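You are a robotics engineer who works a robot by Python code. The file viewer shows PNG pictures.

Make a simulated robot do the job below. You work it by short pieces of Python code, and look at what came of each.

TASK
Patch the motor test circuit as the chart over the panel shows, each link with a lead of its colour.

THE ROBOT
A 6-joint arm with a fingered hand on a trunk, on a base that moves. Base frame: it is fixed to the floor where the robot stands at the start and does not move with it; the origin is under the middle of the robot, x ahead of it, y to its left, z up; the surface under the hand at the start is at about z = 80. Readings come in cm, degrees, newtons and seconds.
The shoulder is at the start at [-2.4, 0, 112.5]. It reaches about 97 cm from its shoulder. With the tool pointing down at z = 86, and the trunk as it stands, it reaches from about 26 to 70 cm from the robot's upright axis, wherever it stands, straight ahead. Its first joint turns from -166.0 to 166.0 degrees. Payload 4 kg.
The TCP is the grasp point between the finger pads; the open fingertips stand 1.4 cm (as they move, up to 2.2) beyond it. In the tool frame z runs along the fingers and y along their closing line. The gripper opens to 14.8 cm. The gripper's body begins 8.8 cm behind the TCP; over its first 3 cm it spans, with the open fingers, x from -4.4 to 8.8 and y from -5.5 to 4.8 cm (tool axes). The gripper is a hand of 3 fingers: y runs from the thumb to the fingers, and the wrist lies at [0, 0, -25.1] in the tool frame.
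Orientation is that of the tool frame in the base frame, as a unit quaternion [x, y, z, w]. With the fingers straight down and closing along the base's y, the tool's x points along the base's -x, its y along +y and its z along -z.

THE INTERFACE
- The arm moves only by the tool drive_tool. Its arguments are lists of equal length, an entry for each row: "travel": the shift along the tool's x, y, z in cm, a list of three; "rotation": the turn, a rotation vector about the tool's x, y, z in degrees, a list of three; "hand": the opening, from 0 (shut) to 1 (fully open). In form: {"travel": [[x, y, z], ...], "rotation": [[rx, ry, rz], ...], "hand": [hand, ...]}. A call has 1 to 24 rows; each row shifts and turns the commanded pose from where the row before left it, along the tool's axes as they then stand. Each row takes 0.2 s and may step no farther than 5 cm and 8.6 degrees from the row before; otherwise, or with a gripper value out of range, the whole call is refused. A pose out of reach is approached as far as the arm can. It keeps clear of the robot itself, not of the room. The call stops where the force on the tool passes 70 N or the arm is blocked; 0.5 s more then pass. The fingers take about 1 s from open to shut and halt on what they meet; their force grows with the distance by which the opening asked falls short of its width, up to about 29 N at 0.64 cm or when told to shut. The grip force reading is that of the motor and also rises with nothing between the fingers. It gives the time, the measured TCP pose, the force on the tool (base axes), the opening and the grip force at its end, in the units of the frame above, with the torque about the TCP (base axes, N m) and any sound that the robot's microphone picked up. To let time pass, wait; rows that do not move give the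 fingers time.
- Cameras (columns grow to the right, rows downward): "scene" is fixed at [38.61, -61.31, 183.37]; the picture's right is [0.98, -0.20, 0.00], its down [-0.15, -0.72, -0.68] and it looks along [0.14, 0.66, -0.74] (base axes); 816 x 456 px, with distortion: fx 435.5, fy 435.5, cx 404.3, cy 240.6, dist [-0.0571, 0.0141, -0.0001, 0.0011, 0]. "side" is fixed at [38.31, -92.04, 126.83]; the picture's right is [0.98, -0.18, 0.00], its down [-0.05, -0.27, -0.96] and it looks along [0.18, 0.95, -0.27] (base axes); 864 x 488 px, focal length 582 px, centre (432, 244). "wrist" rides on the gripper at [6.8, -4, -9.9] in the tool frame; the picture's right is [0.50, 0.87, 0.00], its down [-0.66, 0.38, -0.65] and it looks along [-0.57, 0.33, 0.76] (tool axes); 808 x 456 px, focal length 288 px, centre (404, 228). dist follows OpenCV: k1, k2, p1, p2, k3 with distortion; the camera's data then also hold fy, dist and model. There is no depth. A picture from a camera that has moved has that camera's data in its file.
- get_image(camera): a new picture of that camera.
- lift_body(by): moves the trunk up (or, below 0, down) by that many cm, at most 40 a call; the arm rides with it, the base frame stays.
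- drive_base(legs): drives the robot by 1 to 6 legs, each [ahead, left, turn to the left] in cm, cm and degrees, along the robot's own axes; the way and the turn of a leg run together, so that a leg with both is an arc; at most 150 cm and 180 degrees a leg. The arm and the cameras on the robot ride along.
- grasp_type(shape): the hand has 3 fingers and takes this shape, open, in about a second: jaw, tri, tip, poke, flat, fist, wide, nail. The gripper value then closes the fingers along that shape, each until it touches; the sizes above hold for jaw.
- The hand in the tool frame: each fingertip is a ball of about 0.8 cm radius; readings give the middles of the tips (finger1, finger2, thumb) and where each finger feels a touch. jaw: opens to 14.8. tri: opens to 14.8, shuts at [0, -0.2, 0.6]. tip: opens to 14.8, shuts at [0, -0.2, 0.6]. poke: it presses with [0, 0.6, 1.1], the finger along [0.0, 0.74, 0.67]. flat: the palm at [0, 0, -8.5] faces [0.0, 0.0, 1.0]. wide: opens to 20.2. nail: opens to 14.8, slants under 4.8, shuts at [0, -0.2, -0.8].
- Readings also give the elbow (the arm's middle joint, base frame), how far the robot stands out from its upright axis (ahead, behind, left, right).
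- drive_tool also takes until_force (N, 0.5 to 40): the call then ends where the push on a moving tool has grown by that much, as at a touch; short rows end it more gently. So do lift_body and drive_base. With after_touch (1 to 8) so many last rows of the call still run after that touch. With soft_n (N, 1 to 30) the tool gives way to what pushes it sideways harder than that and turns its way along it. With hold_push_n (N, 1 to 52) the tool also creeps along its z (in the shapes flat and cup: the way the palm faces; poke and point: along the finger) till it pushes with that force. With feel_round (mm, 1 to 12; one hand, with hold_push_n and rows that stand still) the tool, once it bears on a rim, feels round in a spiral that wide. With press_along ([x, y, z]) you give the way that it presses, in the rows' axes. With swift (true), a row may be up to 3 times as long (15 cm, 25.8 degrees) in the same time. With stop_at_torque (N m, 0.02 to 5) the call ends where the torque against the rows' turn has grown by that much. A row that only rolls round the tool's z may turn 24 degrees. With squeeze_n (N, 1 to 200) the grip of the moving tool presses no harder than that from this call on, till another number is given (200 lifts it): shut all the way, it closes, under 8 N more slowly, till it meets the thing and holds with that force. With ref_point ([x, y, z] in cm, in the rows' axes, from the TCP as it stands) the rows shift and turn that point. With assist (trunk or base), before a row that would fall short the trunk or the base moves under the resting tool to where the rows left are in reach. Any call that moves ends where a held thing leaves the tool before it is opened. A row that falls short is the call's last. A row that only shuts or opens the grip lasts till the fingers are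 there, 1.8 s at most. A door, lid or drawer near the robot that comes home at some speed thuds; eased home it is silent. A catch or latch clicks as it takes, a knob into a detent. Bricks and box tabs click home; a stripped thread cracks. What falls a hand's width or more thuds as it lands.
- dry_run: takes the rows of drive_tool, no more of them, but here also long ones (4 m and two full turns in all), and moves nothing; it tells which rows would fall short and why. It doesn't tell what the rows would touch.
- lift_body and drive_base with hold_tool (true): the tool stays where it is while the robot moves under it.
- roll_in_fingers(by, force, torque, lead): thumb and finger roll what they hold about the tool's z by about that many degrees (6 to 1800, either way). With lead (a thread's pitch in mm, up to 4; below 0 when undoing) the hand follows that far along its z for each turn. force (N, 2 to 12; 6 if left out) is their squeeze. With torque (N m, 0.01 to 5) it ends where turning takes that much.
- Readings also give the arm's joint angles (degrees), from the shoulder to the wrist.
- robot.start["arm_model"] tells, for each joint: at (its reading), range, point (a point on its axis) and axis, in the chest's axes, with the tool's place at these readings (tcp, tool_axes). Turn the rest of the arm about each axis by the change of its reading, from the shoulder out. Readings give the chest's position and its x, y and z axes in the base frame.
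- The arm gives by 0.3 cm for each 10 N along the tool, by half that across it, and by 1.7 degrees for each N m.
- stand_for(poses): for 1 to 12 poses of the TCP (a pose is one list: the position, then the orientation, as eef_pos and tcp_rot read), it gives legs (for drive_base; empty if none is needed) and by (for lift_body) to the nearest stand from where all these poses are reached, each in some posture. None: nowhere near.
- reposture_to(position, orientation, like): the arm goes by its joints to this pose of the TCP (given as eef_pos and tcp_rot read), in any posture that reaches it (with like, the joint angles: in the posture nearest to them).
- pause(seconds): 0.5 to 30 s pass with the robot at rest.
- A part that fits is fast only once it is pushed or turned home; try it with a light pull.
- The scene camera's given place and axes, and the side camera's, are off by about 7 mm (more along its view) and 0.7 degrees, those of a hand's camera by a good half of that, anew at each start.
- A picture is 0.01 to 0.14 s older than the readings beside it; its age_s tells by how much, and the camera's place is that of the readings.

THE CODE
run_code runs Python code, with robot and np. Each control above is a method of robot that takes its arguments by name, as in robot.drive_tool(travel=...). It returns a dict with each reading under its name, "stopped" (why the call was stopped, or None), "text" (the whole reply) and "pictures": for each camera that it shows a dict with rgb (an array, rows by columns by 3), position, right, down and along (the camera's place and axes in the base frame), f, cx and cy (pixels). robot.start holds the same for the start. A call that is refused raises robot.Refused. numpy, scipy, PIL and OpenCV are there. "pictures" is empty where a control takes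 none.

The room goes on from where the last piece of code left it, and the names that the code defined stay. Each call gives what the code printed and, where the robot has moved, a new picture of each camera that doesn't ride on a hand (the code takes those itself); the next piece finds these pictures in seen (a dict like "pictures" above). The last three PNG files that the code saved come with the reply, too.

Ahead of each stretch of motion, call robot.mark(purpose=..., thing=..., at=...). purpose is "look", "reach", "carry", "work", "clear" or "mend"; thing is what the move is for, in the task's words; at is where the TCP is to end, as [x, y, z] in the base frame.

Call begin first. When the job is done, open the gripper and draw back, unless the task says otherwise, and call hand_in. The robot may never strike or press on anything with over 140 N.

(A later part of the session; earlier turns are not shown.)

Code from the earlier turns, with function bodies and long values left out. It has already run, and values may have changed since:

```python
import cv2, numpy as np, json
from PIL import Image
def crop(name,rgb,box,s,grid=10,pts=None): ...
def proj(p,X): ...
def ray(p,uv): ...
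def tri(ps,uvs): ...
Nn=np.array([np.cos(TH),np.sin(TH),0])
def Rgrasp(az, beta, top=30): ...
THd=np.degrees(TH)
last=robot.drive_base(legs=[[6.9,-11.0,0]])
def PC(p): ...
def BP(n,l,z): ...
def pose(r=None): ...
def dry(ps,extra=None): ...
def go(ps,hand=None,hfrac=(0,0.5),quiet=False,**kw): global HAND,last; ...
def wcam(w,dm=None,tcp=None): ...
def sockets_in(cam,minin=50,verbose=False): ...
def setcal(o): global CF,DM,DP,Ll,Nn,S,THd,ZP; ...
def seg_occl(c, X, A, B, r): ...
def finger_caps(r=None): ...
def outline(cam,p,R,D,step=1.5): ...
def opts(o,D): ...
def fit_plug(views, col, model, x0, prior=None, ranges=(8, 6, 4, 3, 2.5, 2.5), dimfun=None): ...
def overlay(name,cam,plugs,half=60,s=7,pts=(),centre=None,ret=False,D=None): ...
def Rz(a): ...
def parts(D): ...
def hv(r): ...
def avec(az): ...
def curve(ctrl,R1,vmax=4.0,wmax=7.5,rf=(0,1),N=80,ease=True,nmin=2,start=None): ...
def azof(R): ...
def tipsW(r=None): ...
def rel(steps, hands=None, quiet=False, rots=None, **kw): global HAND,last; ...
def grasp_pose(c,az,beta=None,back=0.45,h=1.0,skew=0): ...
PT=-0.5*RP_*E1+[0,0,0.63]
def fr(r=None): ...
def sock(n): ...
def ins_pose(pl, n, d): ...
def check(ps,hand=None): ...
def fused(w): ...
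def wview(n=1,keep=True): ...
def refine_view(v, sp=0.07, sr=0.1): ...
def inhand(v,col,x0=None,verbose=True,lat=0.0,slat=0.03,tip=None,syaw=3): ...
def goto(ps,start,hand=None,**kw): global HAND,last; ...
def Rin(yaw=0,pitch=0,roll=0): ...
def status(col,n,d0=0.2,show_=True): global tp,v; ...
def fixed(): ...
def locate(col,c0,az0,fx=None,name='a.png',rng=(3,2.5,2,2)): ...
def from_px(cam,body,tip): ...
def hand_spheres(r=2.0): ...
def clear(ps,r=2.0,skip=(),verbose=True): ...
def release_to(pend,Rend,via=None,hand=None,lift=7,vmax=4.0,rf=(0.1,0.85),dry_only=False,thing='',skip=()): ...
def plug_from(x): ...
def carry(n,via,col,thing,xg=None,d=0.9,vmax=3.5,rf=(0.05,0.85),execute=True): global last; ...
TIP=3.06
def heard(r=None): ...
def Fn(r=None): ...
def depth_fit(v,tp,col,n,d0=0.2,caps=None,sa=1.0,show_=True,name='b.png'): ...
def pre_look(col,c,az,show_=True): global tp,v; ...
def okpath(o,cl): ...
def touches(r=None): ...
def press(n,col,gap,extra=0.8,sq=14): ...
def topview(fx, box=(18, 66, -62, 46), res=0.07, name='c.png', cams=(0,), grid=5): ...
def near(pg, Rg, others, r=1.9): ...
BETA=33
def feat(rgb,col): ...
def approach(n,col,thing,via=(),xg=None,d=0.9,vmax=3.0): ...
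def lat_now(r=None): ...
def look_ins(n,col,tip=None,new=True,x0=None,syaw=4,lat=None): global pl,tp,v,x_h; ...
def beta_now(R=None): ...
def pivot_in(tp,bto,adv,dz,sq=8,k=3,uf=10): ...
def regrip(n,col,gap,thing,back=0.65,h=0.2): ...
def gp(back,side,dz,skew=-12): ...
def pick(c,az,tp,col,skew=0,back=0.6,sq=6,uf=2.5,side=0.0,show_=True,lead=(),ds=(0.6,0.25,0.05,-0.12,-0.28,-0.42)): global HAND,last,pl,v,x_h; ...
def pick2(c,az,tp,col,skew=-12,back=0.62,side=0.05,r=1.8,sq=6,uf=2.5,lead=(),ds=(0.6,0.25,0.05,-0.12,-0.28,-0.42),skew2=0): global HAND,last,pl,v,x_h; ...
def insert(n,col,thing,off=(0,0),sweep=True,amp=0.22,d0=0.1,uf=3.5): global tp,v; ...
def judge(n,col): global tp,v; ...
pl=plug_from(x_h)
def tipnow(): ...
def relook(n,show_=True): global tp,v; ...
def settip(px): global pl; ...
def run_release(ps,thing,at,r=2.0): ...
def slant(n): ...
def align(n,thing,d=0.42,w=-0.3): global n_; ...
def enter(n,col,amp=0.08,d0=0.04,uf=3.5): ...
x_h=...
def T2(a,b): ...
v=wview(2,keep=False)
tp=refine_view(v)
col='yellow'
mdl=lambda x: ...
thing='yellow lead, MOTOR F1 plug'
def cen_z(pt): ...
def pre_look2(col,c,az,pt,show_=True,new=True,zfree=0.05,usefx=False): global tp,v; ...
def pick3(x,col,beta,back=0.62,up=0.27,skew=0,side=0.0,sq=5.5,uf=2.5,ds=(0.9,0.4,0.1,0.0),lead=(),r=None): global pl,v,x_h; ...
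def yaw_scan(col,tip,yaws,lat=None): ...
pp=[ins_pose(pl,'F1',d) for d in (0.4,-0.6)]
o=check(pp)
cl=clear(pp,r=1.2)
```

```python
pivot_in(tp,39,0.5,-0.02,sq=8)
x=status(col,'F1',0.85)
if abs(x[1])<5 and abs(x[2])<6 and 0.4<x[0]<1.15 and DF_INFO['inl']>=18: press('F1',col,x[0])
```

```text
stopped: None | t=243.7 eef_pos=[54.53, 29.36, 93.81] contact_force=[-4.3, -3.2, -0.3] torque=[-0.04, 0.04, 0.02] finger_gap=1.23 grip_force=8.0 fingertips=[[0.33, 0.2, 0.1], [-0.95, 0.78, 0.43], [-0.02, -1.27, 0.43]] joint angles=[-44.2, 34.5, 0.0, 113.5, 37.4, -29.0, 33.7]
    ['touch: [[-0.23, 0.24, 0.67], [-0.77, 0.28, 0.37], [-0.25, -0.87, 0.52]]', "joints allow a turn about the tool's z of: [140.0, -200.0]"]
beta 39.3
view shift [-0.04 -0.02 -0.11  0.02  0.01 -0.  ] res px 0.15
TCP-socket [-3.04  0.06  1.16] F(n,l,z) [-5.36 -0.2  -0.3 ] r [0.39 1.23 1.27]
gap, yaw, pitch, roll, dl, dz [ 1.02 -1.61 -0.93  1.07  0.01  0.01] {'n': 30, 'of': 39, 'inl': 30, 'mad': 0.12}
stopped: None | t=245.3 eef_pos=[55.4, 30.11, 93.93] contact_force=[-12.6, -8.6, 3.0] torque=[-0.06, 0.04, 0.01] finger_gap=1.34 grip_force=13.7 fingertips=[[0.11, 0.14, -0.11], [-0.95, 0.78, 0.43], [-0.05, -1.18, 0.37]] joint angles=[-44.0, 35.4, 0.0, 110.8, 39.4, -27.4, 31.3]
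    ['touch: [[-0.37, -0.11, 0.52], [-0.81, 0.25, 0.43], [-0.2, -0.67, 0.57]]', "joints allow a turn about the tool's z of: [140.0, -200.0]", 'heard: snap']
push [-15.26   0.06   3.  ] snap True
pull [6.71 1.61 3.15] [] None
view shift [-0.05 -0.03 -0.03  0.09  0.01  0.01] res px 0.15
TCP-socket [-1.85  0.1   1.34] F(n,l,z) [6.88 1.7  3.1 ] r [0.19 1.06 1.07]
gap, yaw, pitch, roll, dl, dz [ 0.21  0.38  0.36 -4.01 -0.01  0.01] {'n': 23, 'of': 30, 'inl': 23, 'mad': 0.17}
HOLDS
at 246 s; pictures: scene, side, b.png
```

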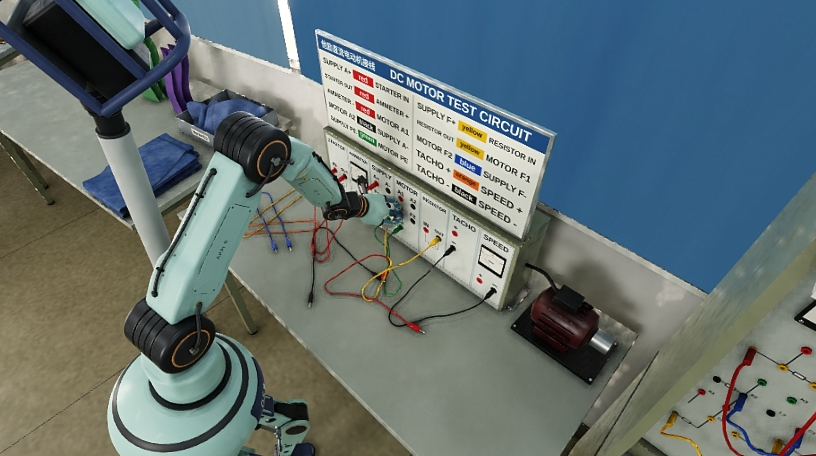

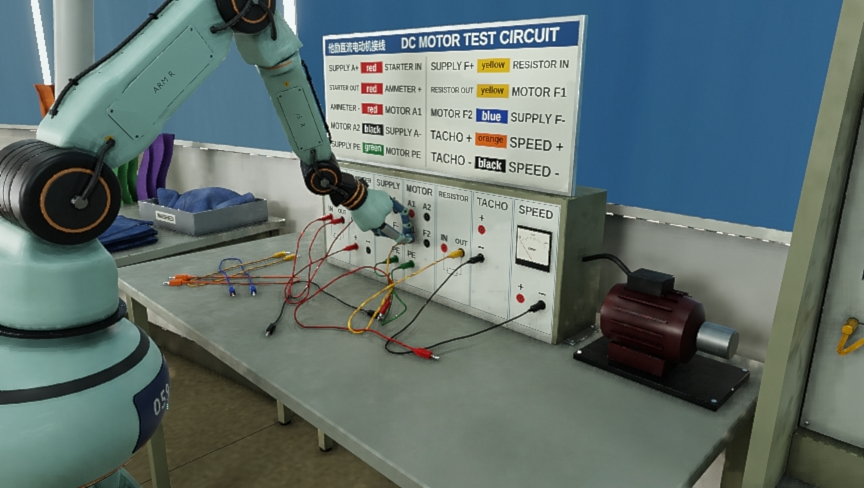

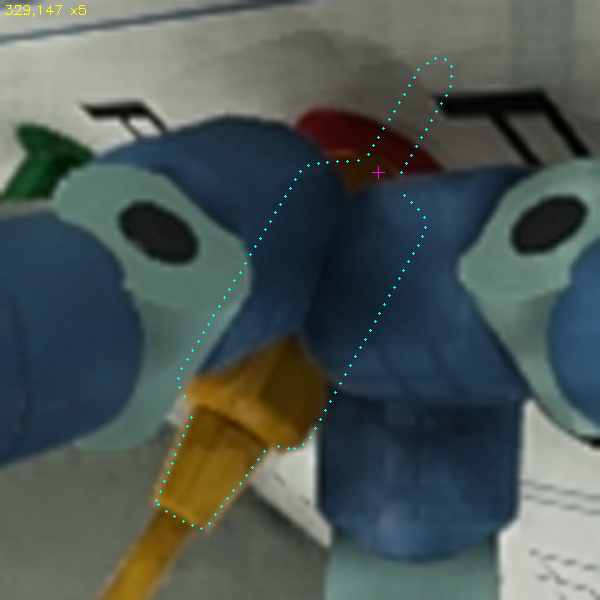

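```python
fx=fixed(); topview(fx,box=(24,64,-38,12),res=0.045,cams=(0,))
crop('a.png',fx[1]['rgb'],(265,245,455,370),7); crop('b.png',fx[0]['rgb'],(305,220,440,345),8)
for nm,a,b in [('RRb body',(414.5,327.5),(424,353.5)),('RRb tip',(424,332),(439,358))]:
    X=T2(a,b); print(nm,PC(X).round(1),(proj(fx[0],X)[0]-a).round(1),(proj(fx[1],X)[0]-b).round(1))
```

```text
RRb body [ 44.2 -31.3  80.5] [ 0.2 -0. ] [-0.3  0. ]
RRb tip [ 45.1 -34.1  80.4] [ 0.4 -0. ] [-0.6  0. ]
at 246 s; pictures: c.png, a.png, b.png
```

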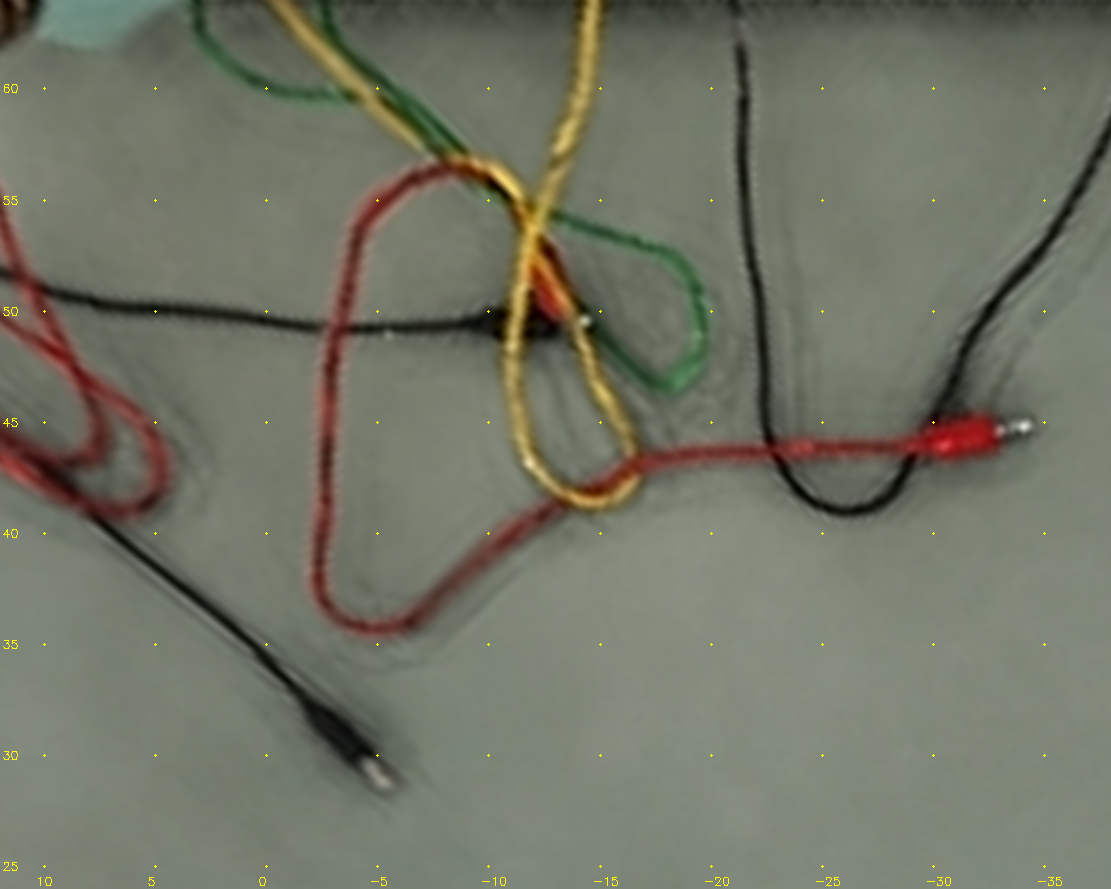

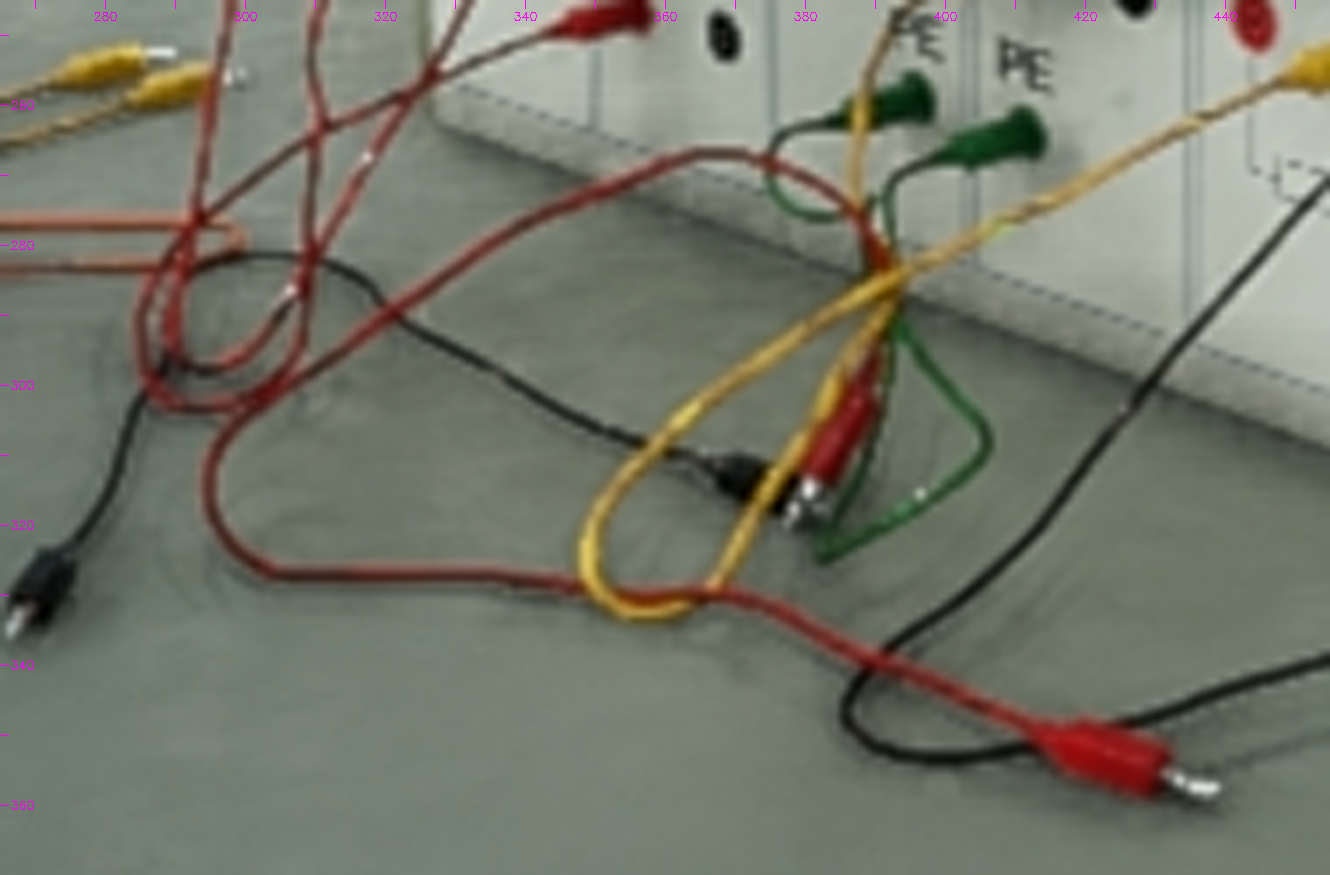

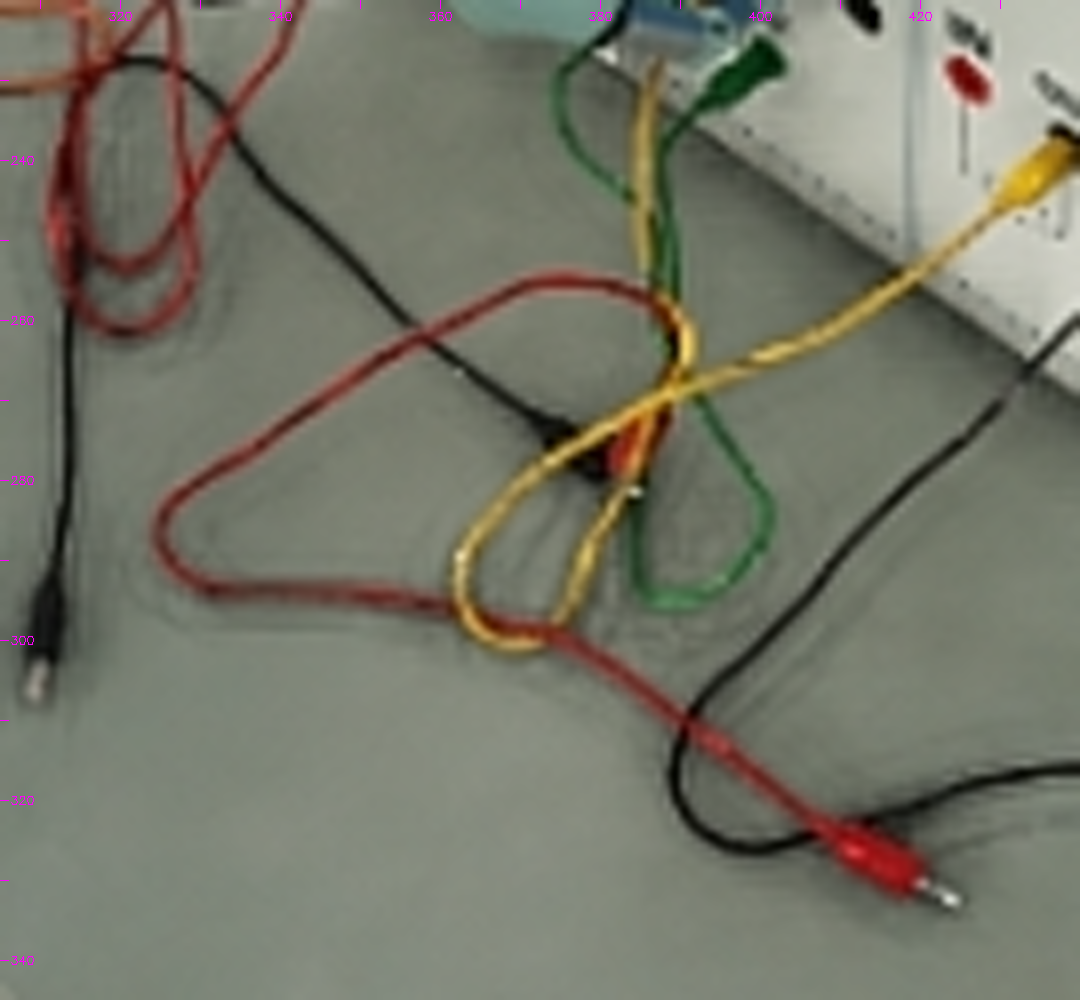

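```python
def dens(P,n=400):
    P=np.array(P,float); s=np.r_[0,np.cumsum(np.linalg.norm(np.diff(P,axis=0),axis=1))]; t=np.linspace(0,s[-1],n)
    return np.c_[np.interp(t,s,P[:,0]),np.interp(t,s,P[:,1])]
def curve3(A,B,ca,cb):
    # for each point of A (camera ca) the best crossing with polyline B (camera cb), in order
    Bd=dens(B); RB=np.array([np.ravel(ray(cb,b)) for b in Bd]); out=[]
    for a in A:
        ra=np.ravel(ray(ca,a)); nrm=np.cross(ra,RB); d=(nrm@(cb['position']-ca['position']))/np.linalg.norm(nrm,axis=1)
        js=np.where(np.sign(d[1:])!=np.sign(d[:-1]))[0]
        if not len(js): js=[np.abs(d).argmin()]
        out.append([PC(tri([ca,cb],[a,Bd[j]])).round(1).tolist() for j in js])
    return out
A=np.array([(160,530),(175,503),(250,455),(330,397),(400,355),(470,315),(530,285),(565,278),(620,285),(655,300),(675,330),(678,370),(660,420),(625,465)])/8+[305,220]
B=np.array([(208,480),(225,430),(300,380),(400,312),(500,238),(600,188),(680,157),(720,152),(780,163),(830,190),(865,230),(883,280),(880,340),(858,400),(820,475)])/7+[265,245]
for r_ in curve3(A,B,fx[0],fx[1]): print(r_)
v=wview(2,keep=False); v['sock']=sockets_in(wcam(v),minin=50); tp=refine_view(v); Image.fromarray(cv2.resize(v['rgb'],None,fx=1.5,fy=1.5,interpolation=cv2.INTER_CUBIC)).save('b.png')
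```

```text
[[35.4, -4.7, 82.9]]
[[36.0, -5.1, 84.3]]
[[38.5, -6.6, 86.1]]
[[41.3, -7.9, 88.0]]
[[43.5, -9.4, 89.6]]
[[45.9, -10.4, 90.5]]
[[48.0, -11.2, 90.9]]
[[49.3, -11.6, 90.6]]
[[50.9, -12.7, 89.7], [57.9, -4.9, 77.5]]
[[52.1, -13.1, 88.2], [55.6, -9.4, 82.1]]
[[52.5, -13.6, 86.6]]
[[50.7, -15.6, 87.5]]
[[46.8, -18.9, 91.2], [50.6, -14.8, 84.2]]
[[43.4, -20.7, 93.6]]
view shift [-0.06 -0.03 -0.03  0.09  0.01  0.01] res px 0.18
at 246 s; pictures: b.png
```

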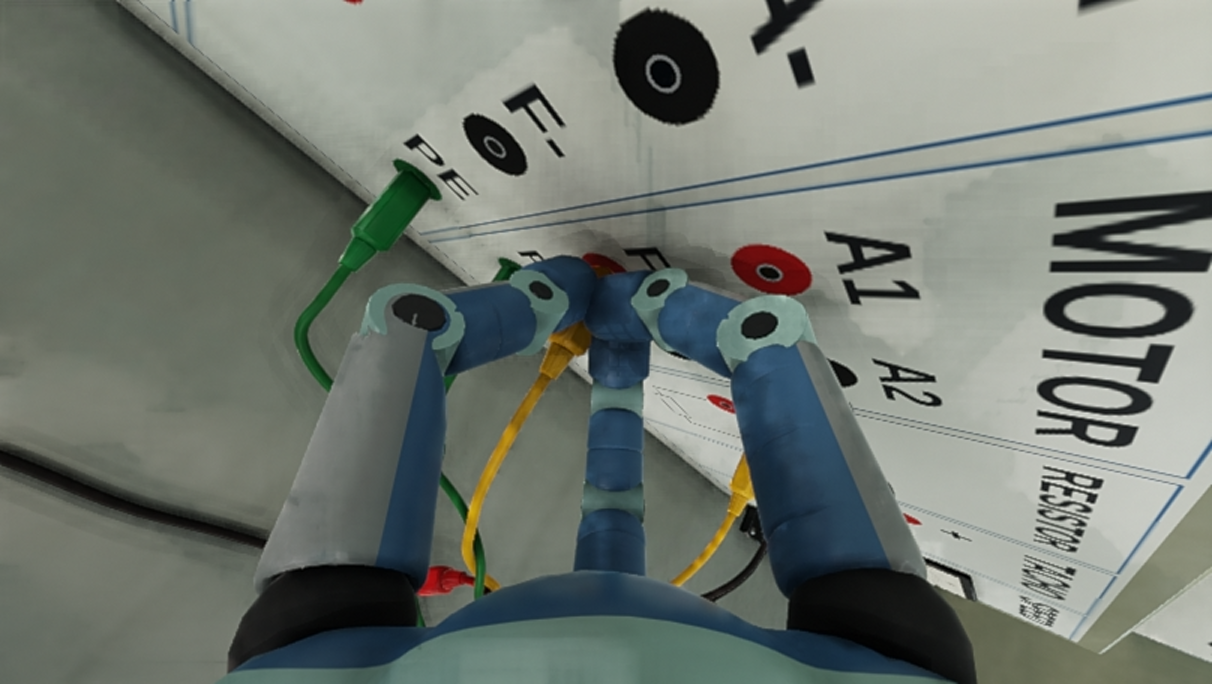

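```python
thing='red lead, cord near its snagged plug'
Pc=BP(45.9,-10.4,90.5); Rg=Rgrasp(THd-23,57,top=0); pg=Pc-Rg@np.array([0,-0.3,0.35]); pre=pg-3.0*Rg[:,2]
ps,o,cl=release_to(pre,Rg,via=[pre-3*Rg[:,2]+2*Nn],lift=6,rf=(0.15,0.9),vmax=3.5)
for i,(a,b) in enumerate(ps): print(i,PC(a).round(1),o[i,:6].round())
print(dry(ps))
```

```text
rows 11 end [-46.  19. 134.  72. -24.  47.] max err 0.01 min margin 13.0 min|j6| 24.0 max step 7.0
clearance {'panel': 4.0, 'table': 11.0, 'plugs': 2.3} {'panel': (0, np.int64(0)), 'table': (7, np.int64(10)), 'plugs': (0, ('F1', 20))}
0 [62.7 -6.6 93.9] [-44.  35. 111.  38. -28.  33.]
1 [62.1 -6.5 94.4] [-44.  34. 113.  38. -29.  33.]
2 [60.7 -6.4 95.3] [-45.  32. 116.  39. -29.  33.]
3 [58.  -6.5 96.3] [-46.  28. 120.  43. -30.  33.]
4 [55.4 -6.9 96.6] [-47.  25. 123.  50. -29.  34.]
5 [52.8 -7.4 96.6] [-48.  23. 126.  56. -29.  35.]
6 [50.2 -7.9 96.3] [-48.  21. 129.  62. -28.  37.]
7 [48.  -8.6 95.7] [-48.  19. 131.  66. -27.  39.]
8 [46.1 -9.1 95. ] [-48.  19. 133.  71. -26.  41.]
9 [44.7 -9.6 94.2] [-47.  18. 133.  76. -24.  42.]
10 [ 44.1 -10.   93.3] [-46.  19. 134.  72. -24.  47.]
every row is in reach
at 246 s; pictures: scene, side
```

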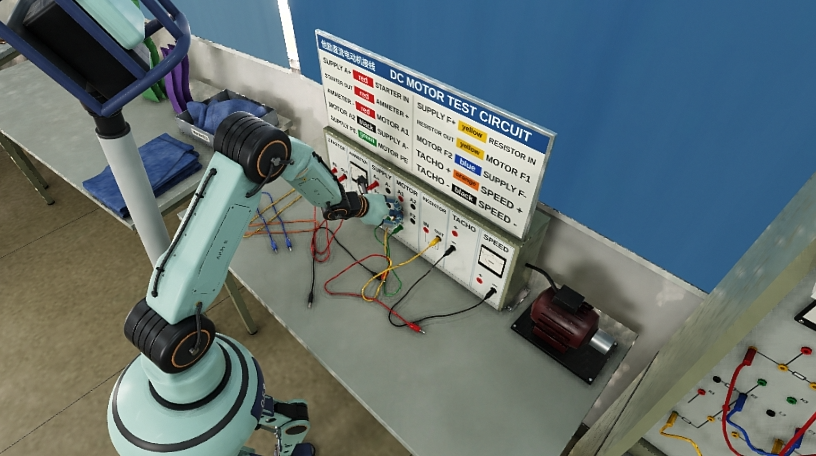

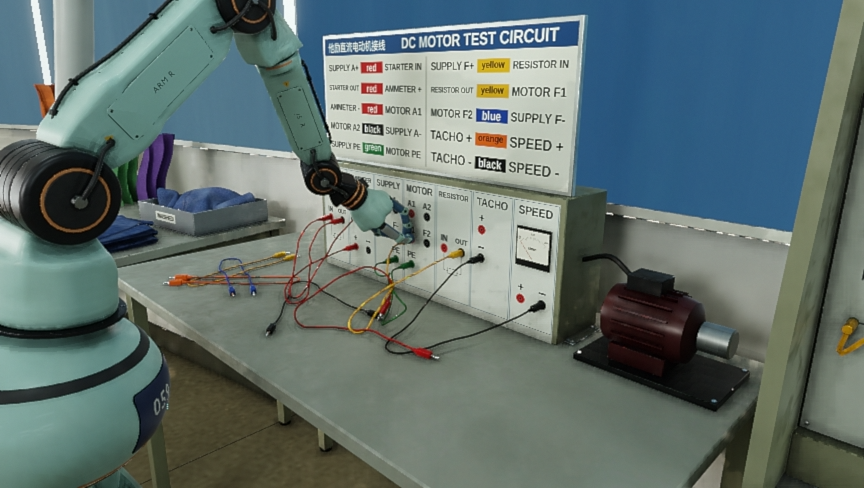

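```python
robot.mark(purpose='mend',thing=thing,at=pg.tolist())
go(ps,[hv(1.55),hv(1.7)]+[hv(2.4)]*(len(ps)-2))
v=wview(2); v['sock']=sockets_in(wcam(v)); tp=refine_view(v); cam=wcam(v,tcp=tp)
arc=np.array([BP(*q) for q in [(36,-5.1,84.3),(38.5,-6.6,86.1),(41.3,-7.9,88),(43.5,-9.4,89.6),(45.9,-10.4,90.5),(48,-11.2,90.9),(49.3,-11.6,90.6),(50.9,-12.7,89.7),(52.1,-13.1,88.2),(52.5,-13.6,86.6)]])
crop('b.png',v['rgb'],(200,20,620,400),2.5,grid=20,pts=proj(cam,arc))
fx=fixed(); crop('a.png',fx[1]['rgb'],(285,215,425,340),7,pts=proj(fx[1],arc))
```

```text
stopped: None | t=250.2 eef_pos=[41.79, 16.52, 93.18] contact_force=[-0.5, -0.6, -0.3] torque=[0.01, 0.01, -0.01] finger_gap=3.34 grip_force=0.1 fingertips=[[2.21, 1.15, 0.63], [-2.23, 1.18, 0.58], [0.05, -2.41, 0.57]] joint angles=[-46.5, 18.8, 0.0, 134.8, 72.7, -24.0, 46.4]
    ["joints allow a turn about the tool's z of: [120.0, -220.0]"]
at 250 s; pictures: scene, side, b.png, a.png
```

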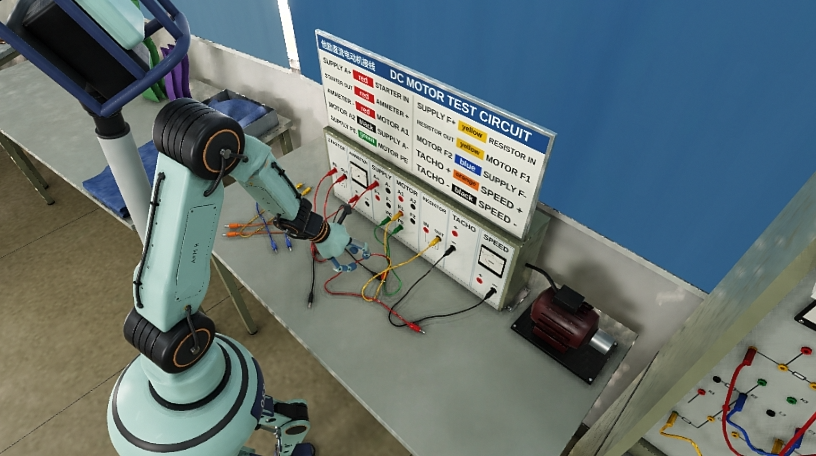

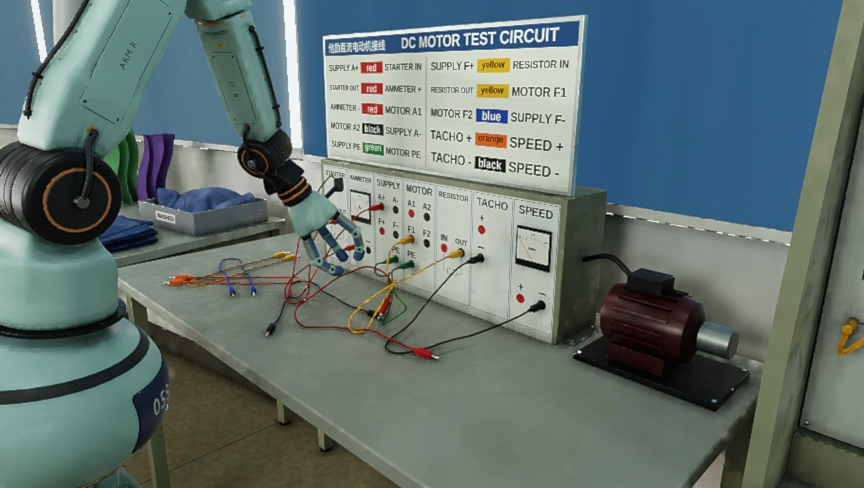

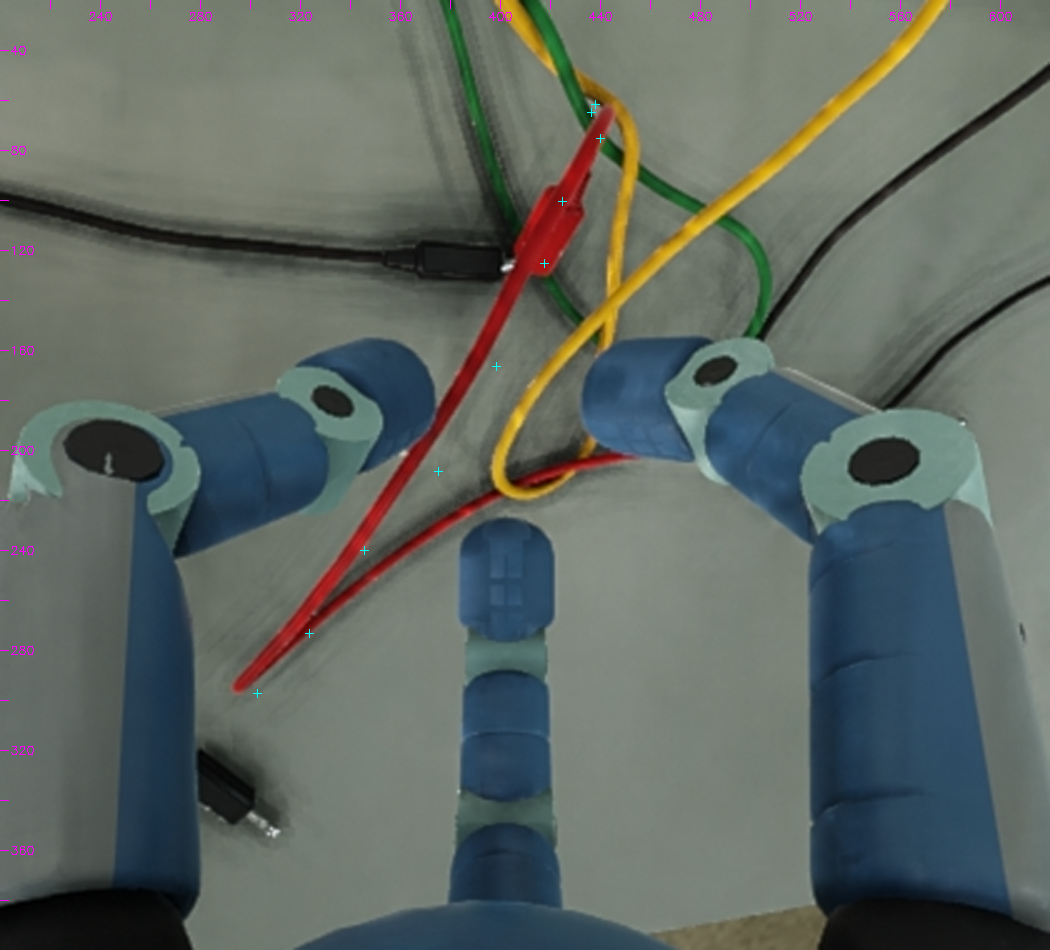

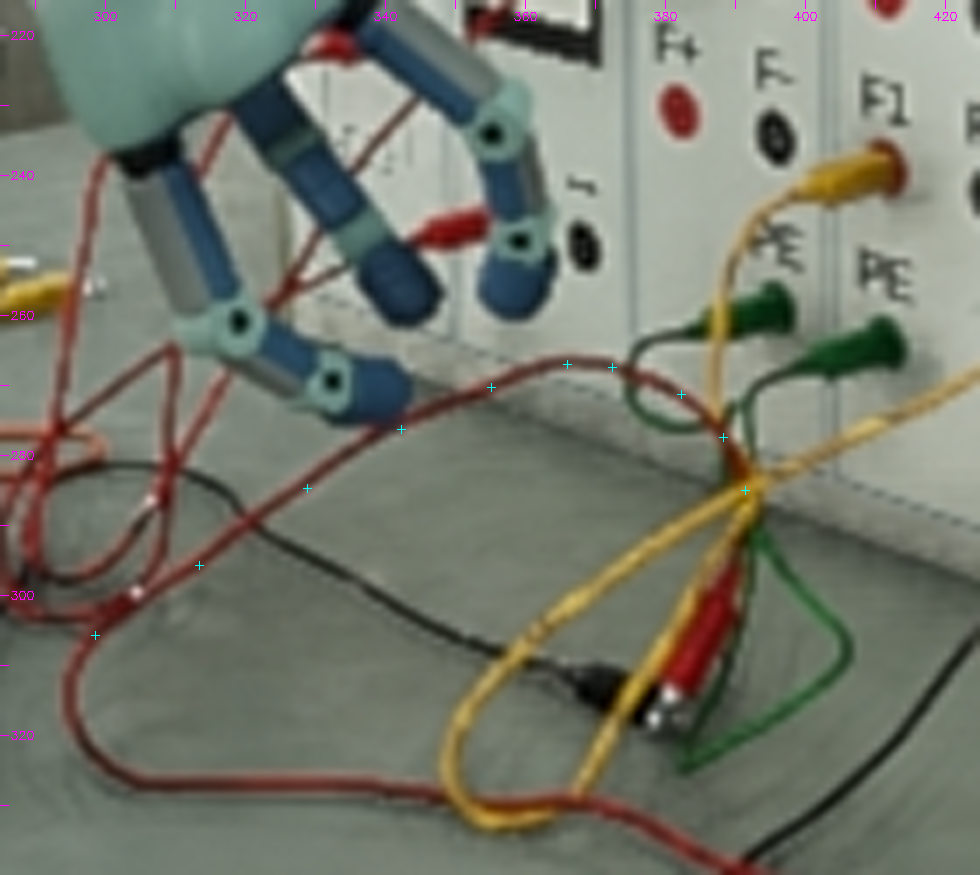

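```python
A=np.array([(300,615),(350,548),(410,455),(445,405),(480,350),(500,314),(520,278),(550,225),(580,170)])/2.5+[200,20]
B=np.array([(68,690),(90,635),(160,582),(250,518),(330,465),(400,420),(480,385),(540,365),(575,360),(640,372),(690,400),(725,440),(742,485)])/7+[285,215]
r3=curve3(A,B,cam,fx[1])
for r_ in r3: print(r_,[(tp[1].T@(BP(*q)-tp[0])).round(2) for q in r_])
```

```text
[[39.1, -6.4, 86.5]] [array([-8.52, -1.51,  2.54])]
[[41.3, -7.6, 88.0]] [array([-5.61, -1.27,  2.63])]
[[43.8, -8.7, 89.6]] [array([-2.45, -1.24,  2.75])]
[[45.0, -9.4, 90.1]] [array([-1.02, -1.07,  3.08])]
[[46.2, -10.0, 90.5]] [array([ 0.32, -0.99,  3.46])]
[[46.9, -10.4, 90.7]] [array([ 1.11, -0.9 ,  3.73])]
[[47.7, -10.7, 90.9]] [array([ 1.93, -0.93,  4.02])]
[[48.7, -11.3, 90.8]] [array([ 2.85, -0.78,  4.72])]
[[50.0, -12.0, 90.4]] [array([ 3.87, -0.64,  5.86])]
at 250 s; pictures: none, as the robot has not moved
```

```python
R=tp[1]
rel([R@np.array([0,-0.5,1.5]),R@np.array([0,-0.2,1.45]),[0,0,0],[0,0,0],[0,0,0]],[hv(2.4),hv(2.2),0,0,0],squeeze_n=9)
v=wview(2,keep=False); crop('b.png',v['rgb'],(250,20,570,340),3,grid=20); print(fr())
```

```text
stopped: None | t=252.7 eef_pos=[43.17, 17.49, 90.7] contact_force=[-0.2, -0.9, -0.5] torque=[0.01, -0.03, 0.01] finger_gap=0.0 grip_force=9.4 fingertips=[[0.9, 0.44, 0.8], [-0.78, 0.52, 0.74], [0.06, -0.7, 0.68]] joint angles=[-45.6, 24.0, 0.0, 131.8, 67.0, -24.4, 51.7]
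    ['mean force: [-0.03, -0.26, 0.03]', "joints allow a turn about the tool's z of: [120.0, -220.0]"]
(array([1.  , 0.94, 0.7 ]), array([0.8 , 0.74, 0.68]))
at 253 s; pictures: scene, side, b.png
```

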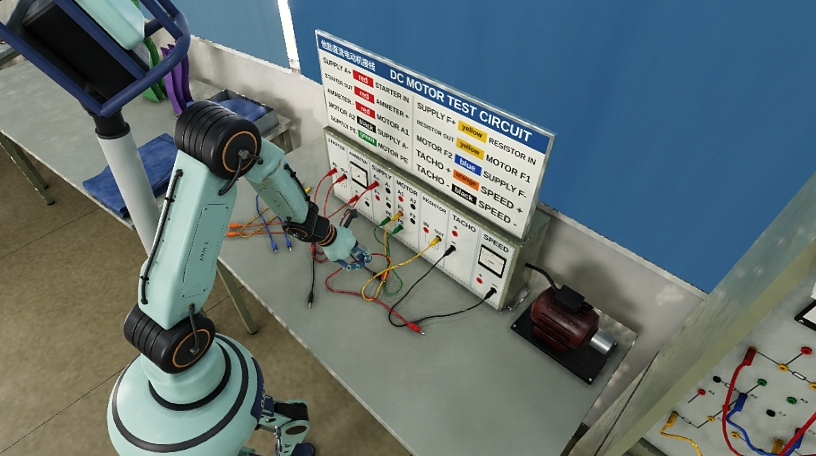

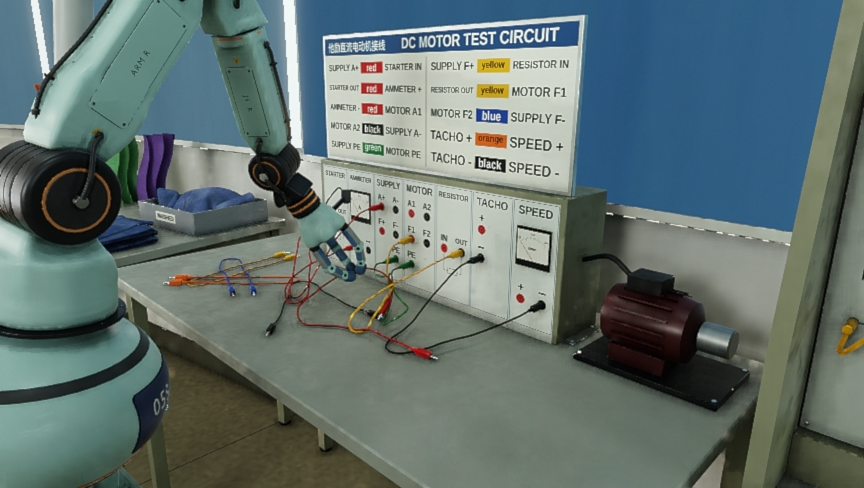

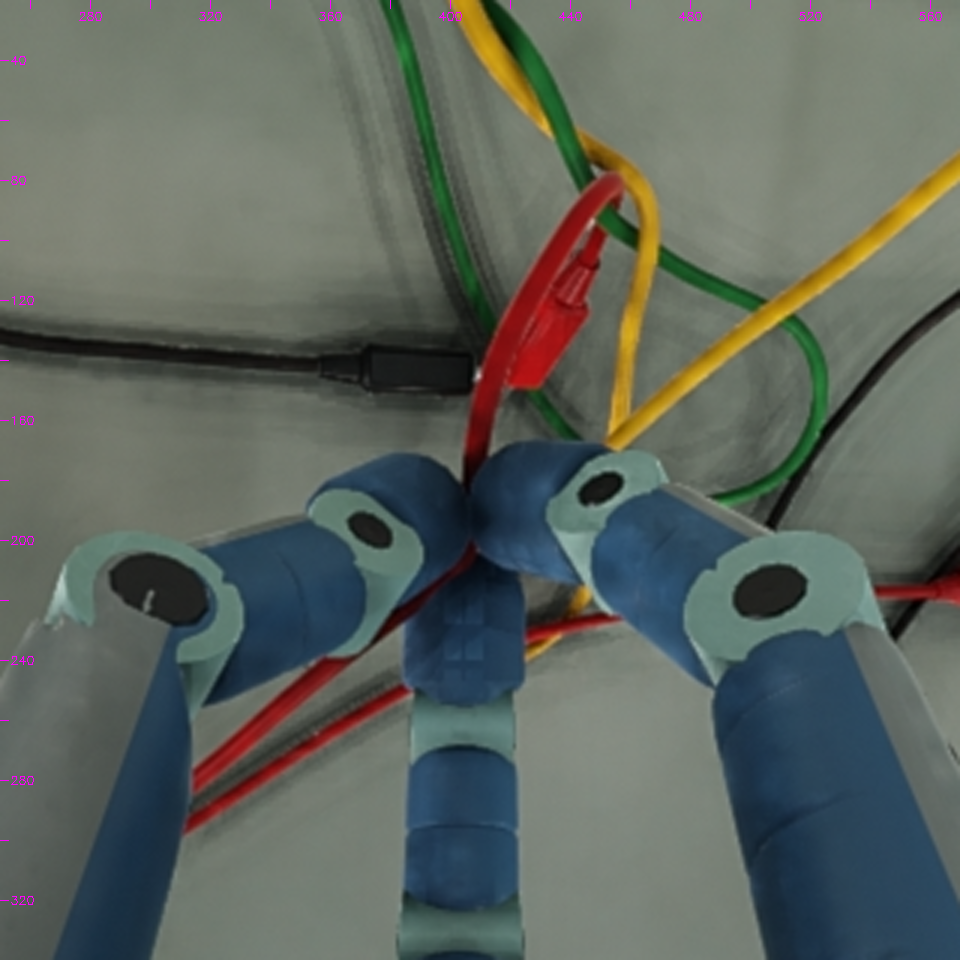

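```python
p,R=pose(); ps=curve([p+BP(3.5,-1.5,3),p+BP(4,-2,12.5)],R,vmax=2); o=check(ps); cl=clear(ps,r=1.0)
if okpath(o,cl):
    robot.mark(purpose='mend',thing=thing,at=ps[-1][0].tolist()); go(ps,until_force=3)
fx=fixed(); crop('a.png',fx[1]['rgb'],(265,185,455,370),5)
v=wview(2,keep=False); crop('b.png',v['rgb'],(200,20,620,400),2.3,grid=20)
```

```text
rows 8 end [-43.  11. 122. 120. -24.  -7.] max err 0.0 min margin 17.0 min|j6| 21.0 max step 9.0
clearance {'panel': 10.9, 'table': 9.6, 'plugs': 10.7} {'panel': (7, np.int64(35)), 'table': (0, np.int64(10)), 'plugs': (3, ('F1', 20))}
stopped: None | t=258.8 eef_pos=[47.7, 18.26, 103.21] contact_force=[0.3, 0.4, -0.1] torque=[-0.02, 0.03, -0.03] finger_gap=0.0 grip_force=9.1 fingertips=[[0.9, 0.44, 0.8], [-0.78, 0.52, 0.74], [0.06, -0.7, 0.68]] joint angles=[-43.3, 10.6, 0.0, 121.7, 119.8, -24.4, -7.6]
    ["joints allow a turn about the tool's z of: [180.0, -160.0]"]
at 259 s; pictures: scene, side, a.png, b.png
```

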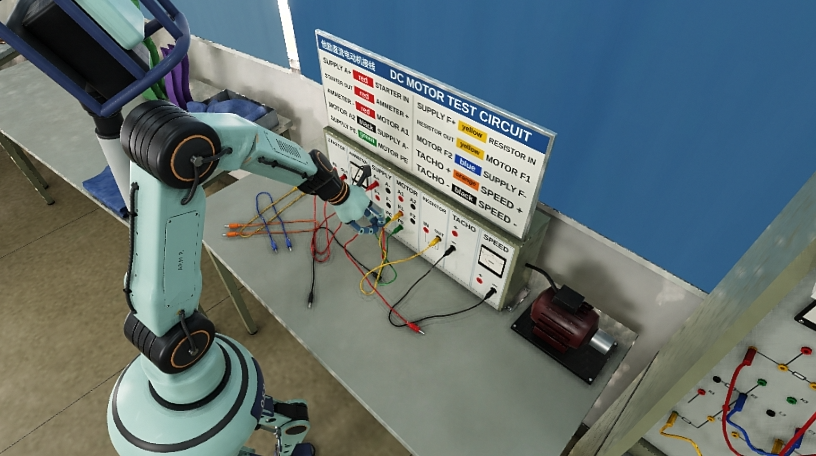

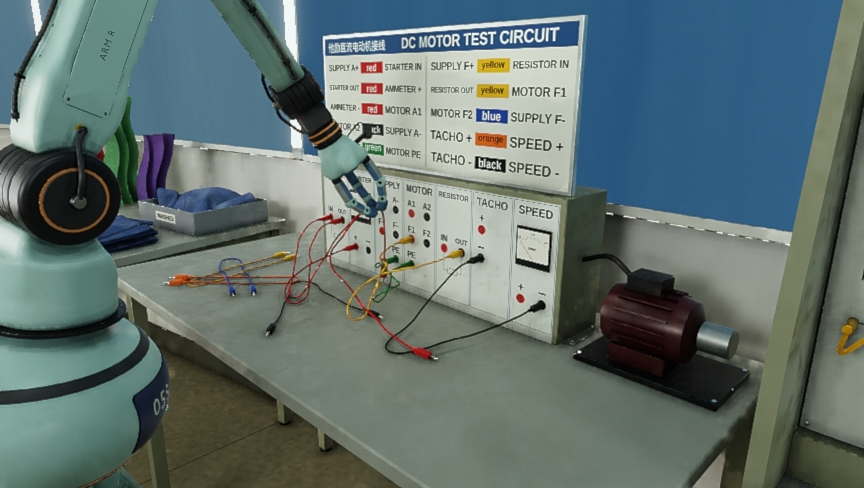

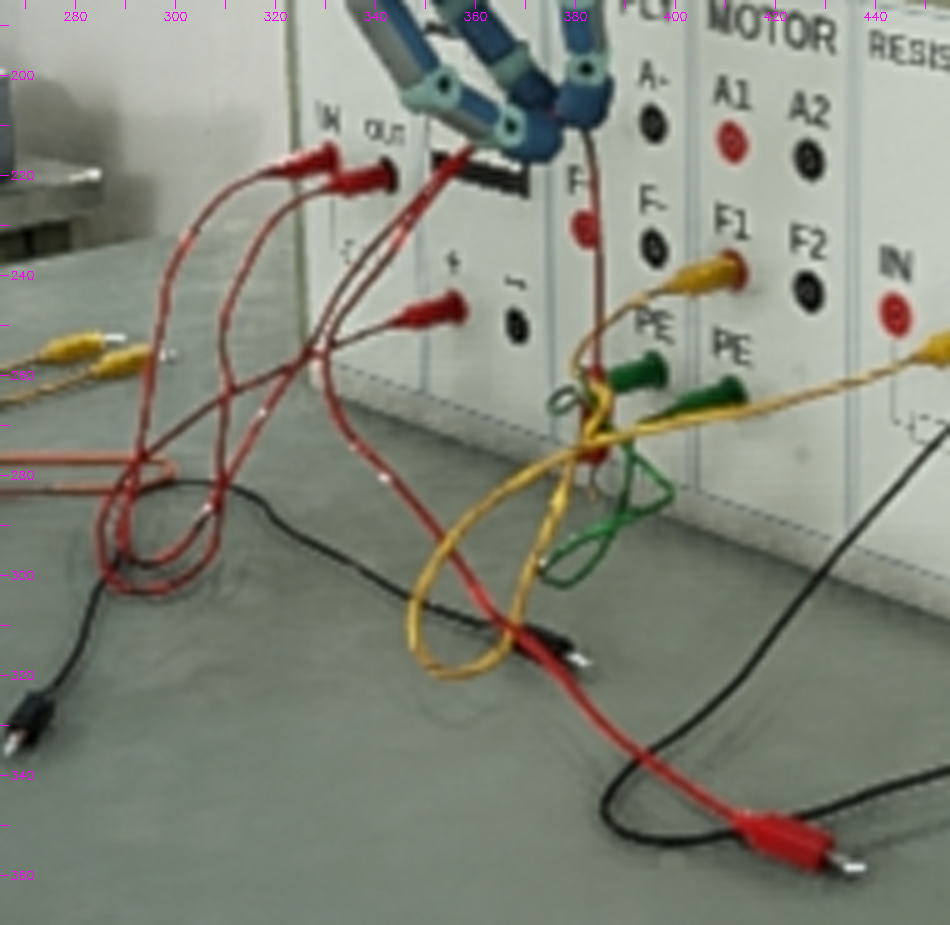

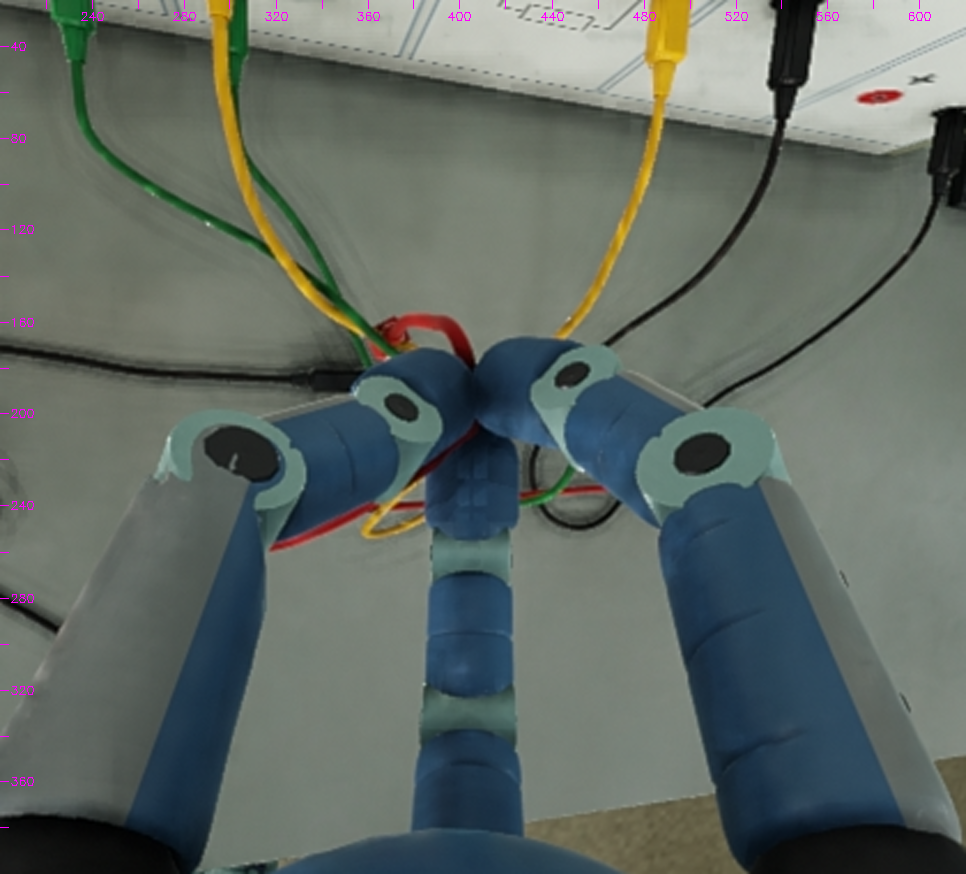

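```python
fx=fixed(); crop('a.png',fx[1]['rgb'],(355,235,425,310),13); crop('c.png',fx[0]['rgb'],(350,205,420,295),11)
v=wview(2,keep=False); crop('b.png',v['rgb'],(310,120,420,210),9,grid=10)
```

```text
at 259 s; pictures: a.png, c.png, b.png
```

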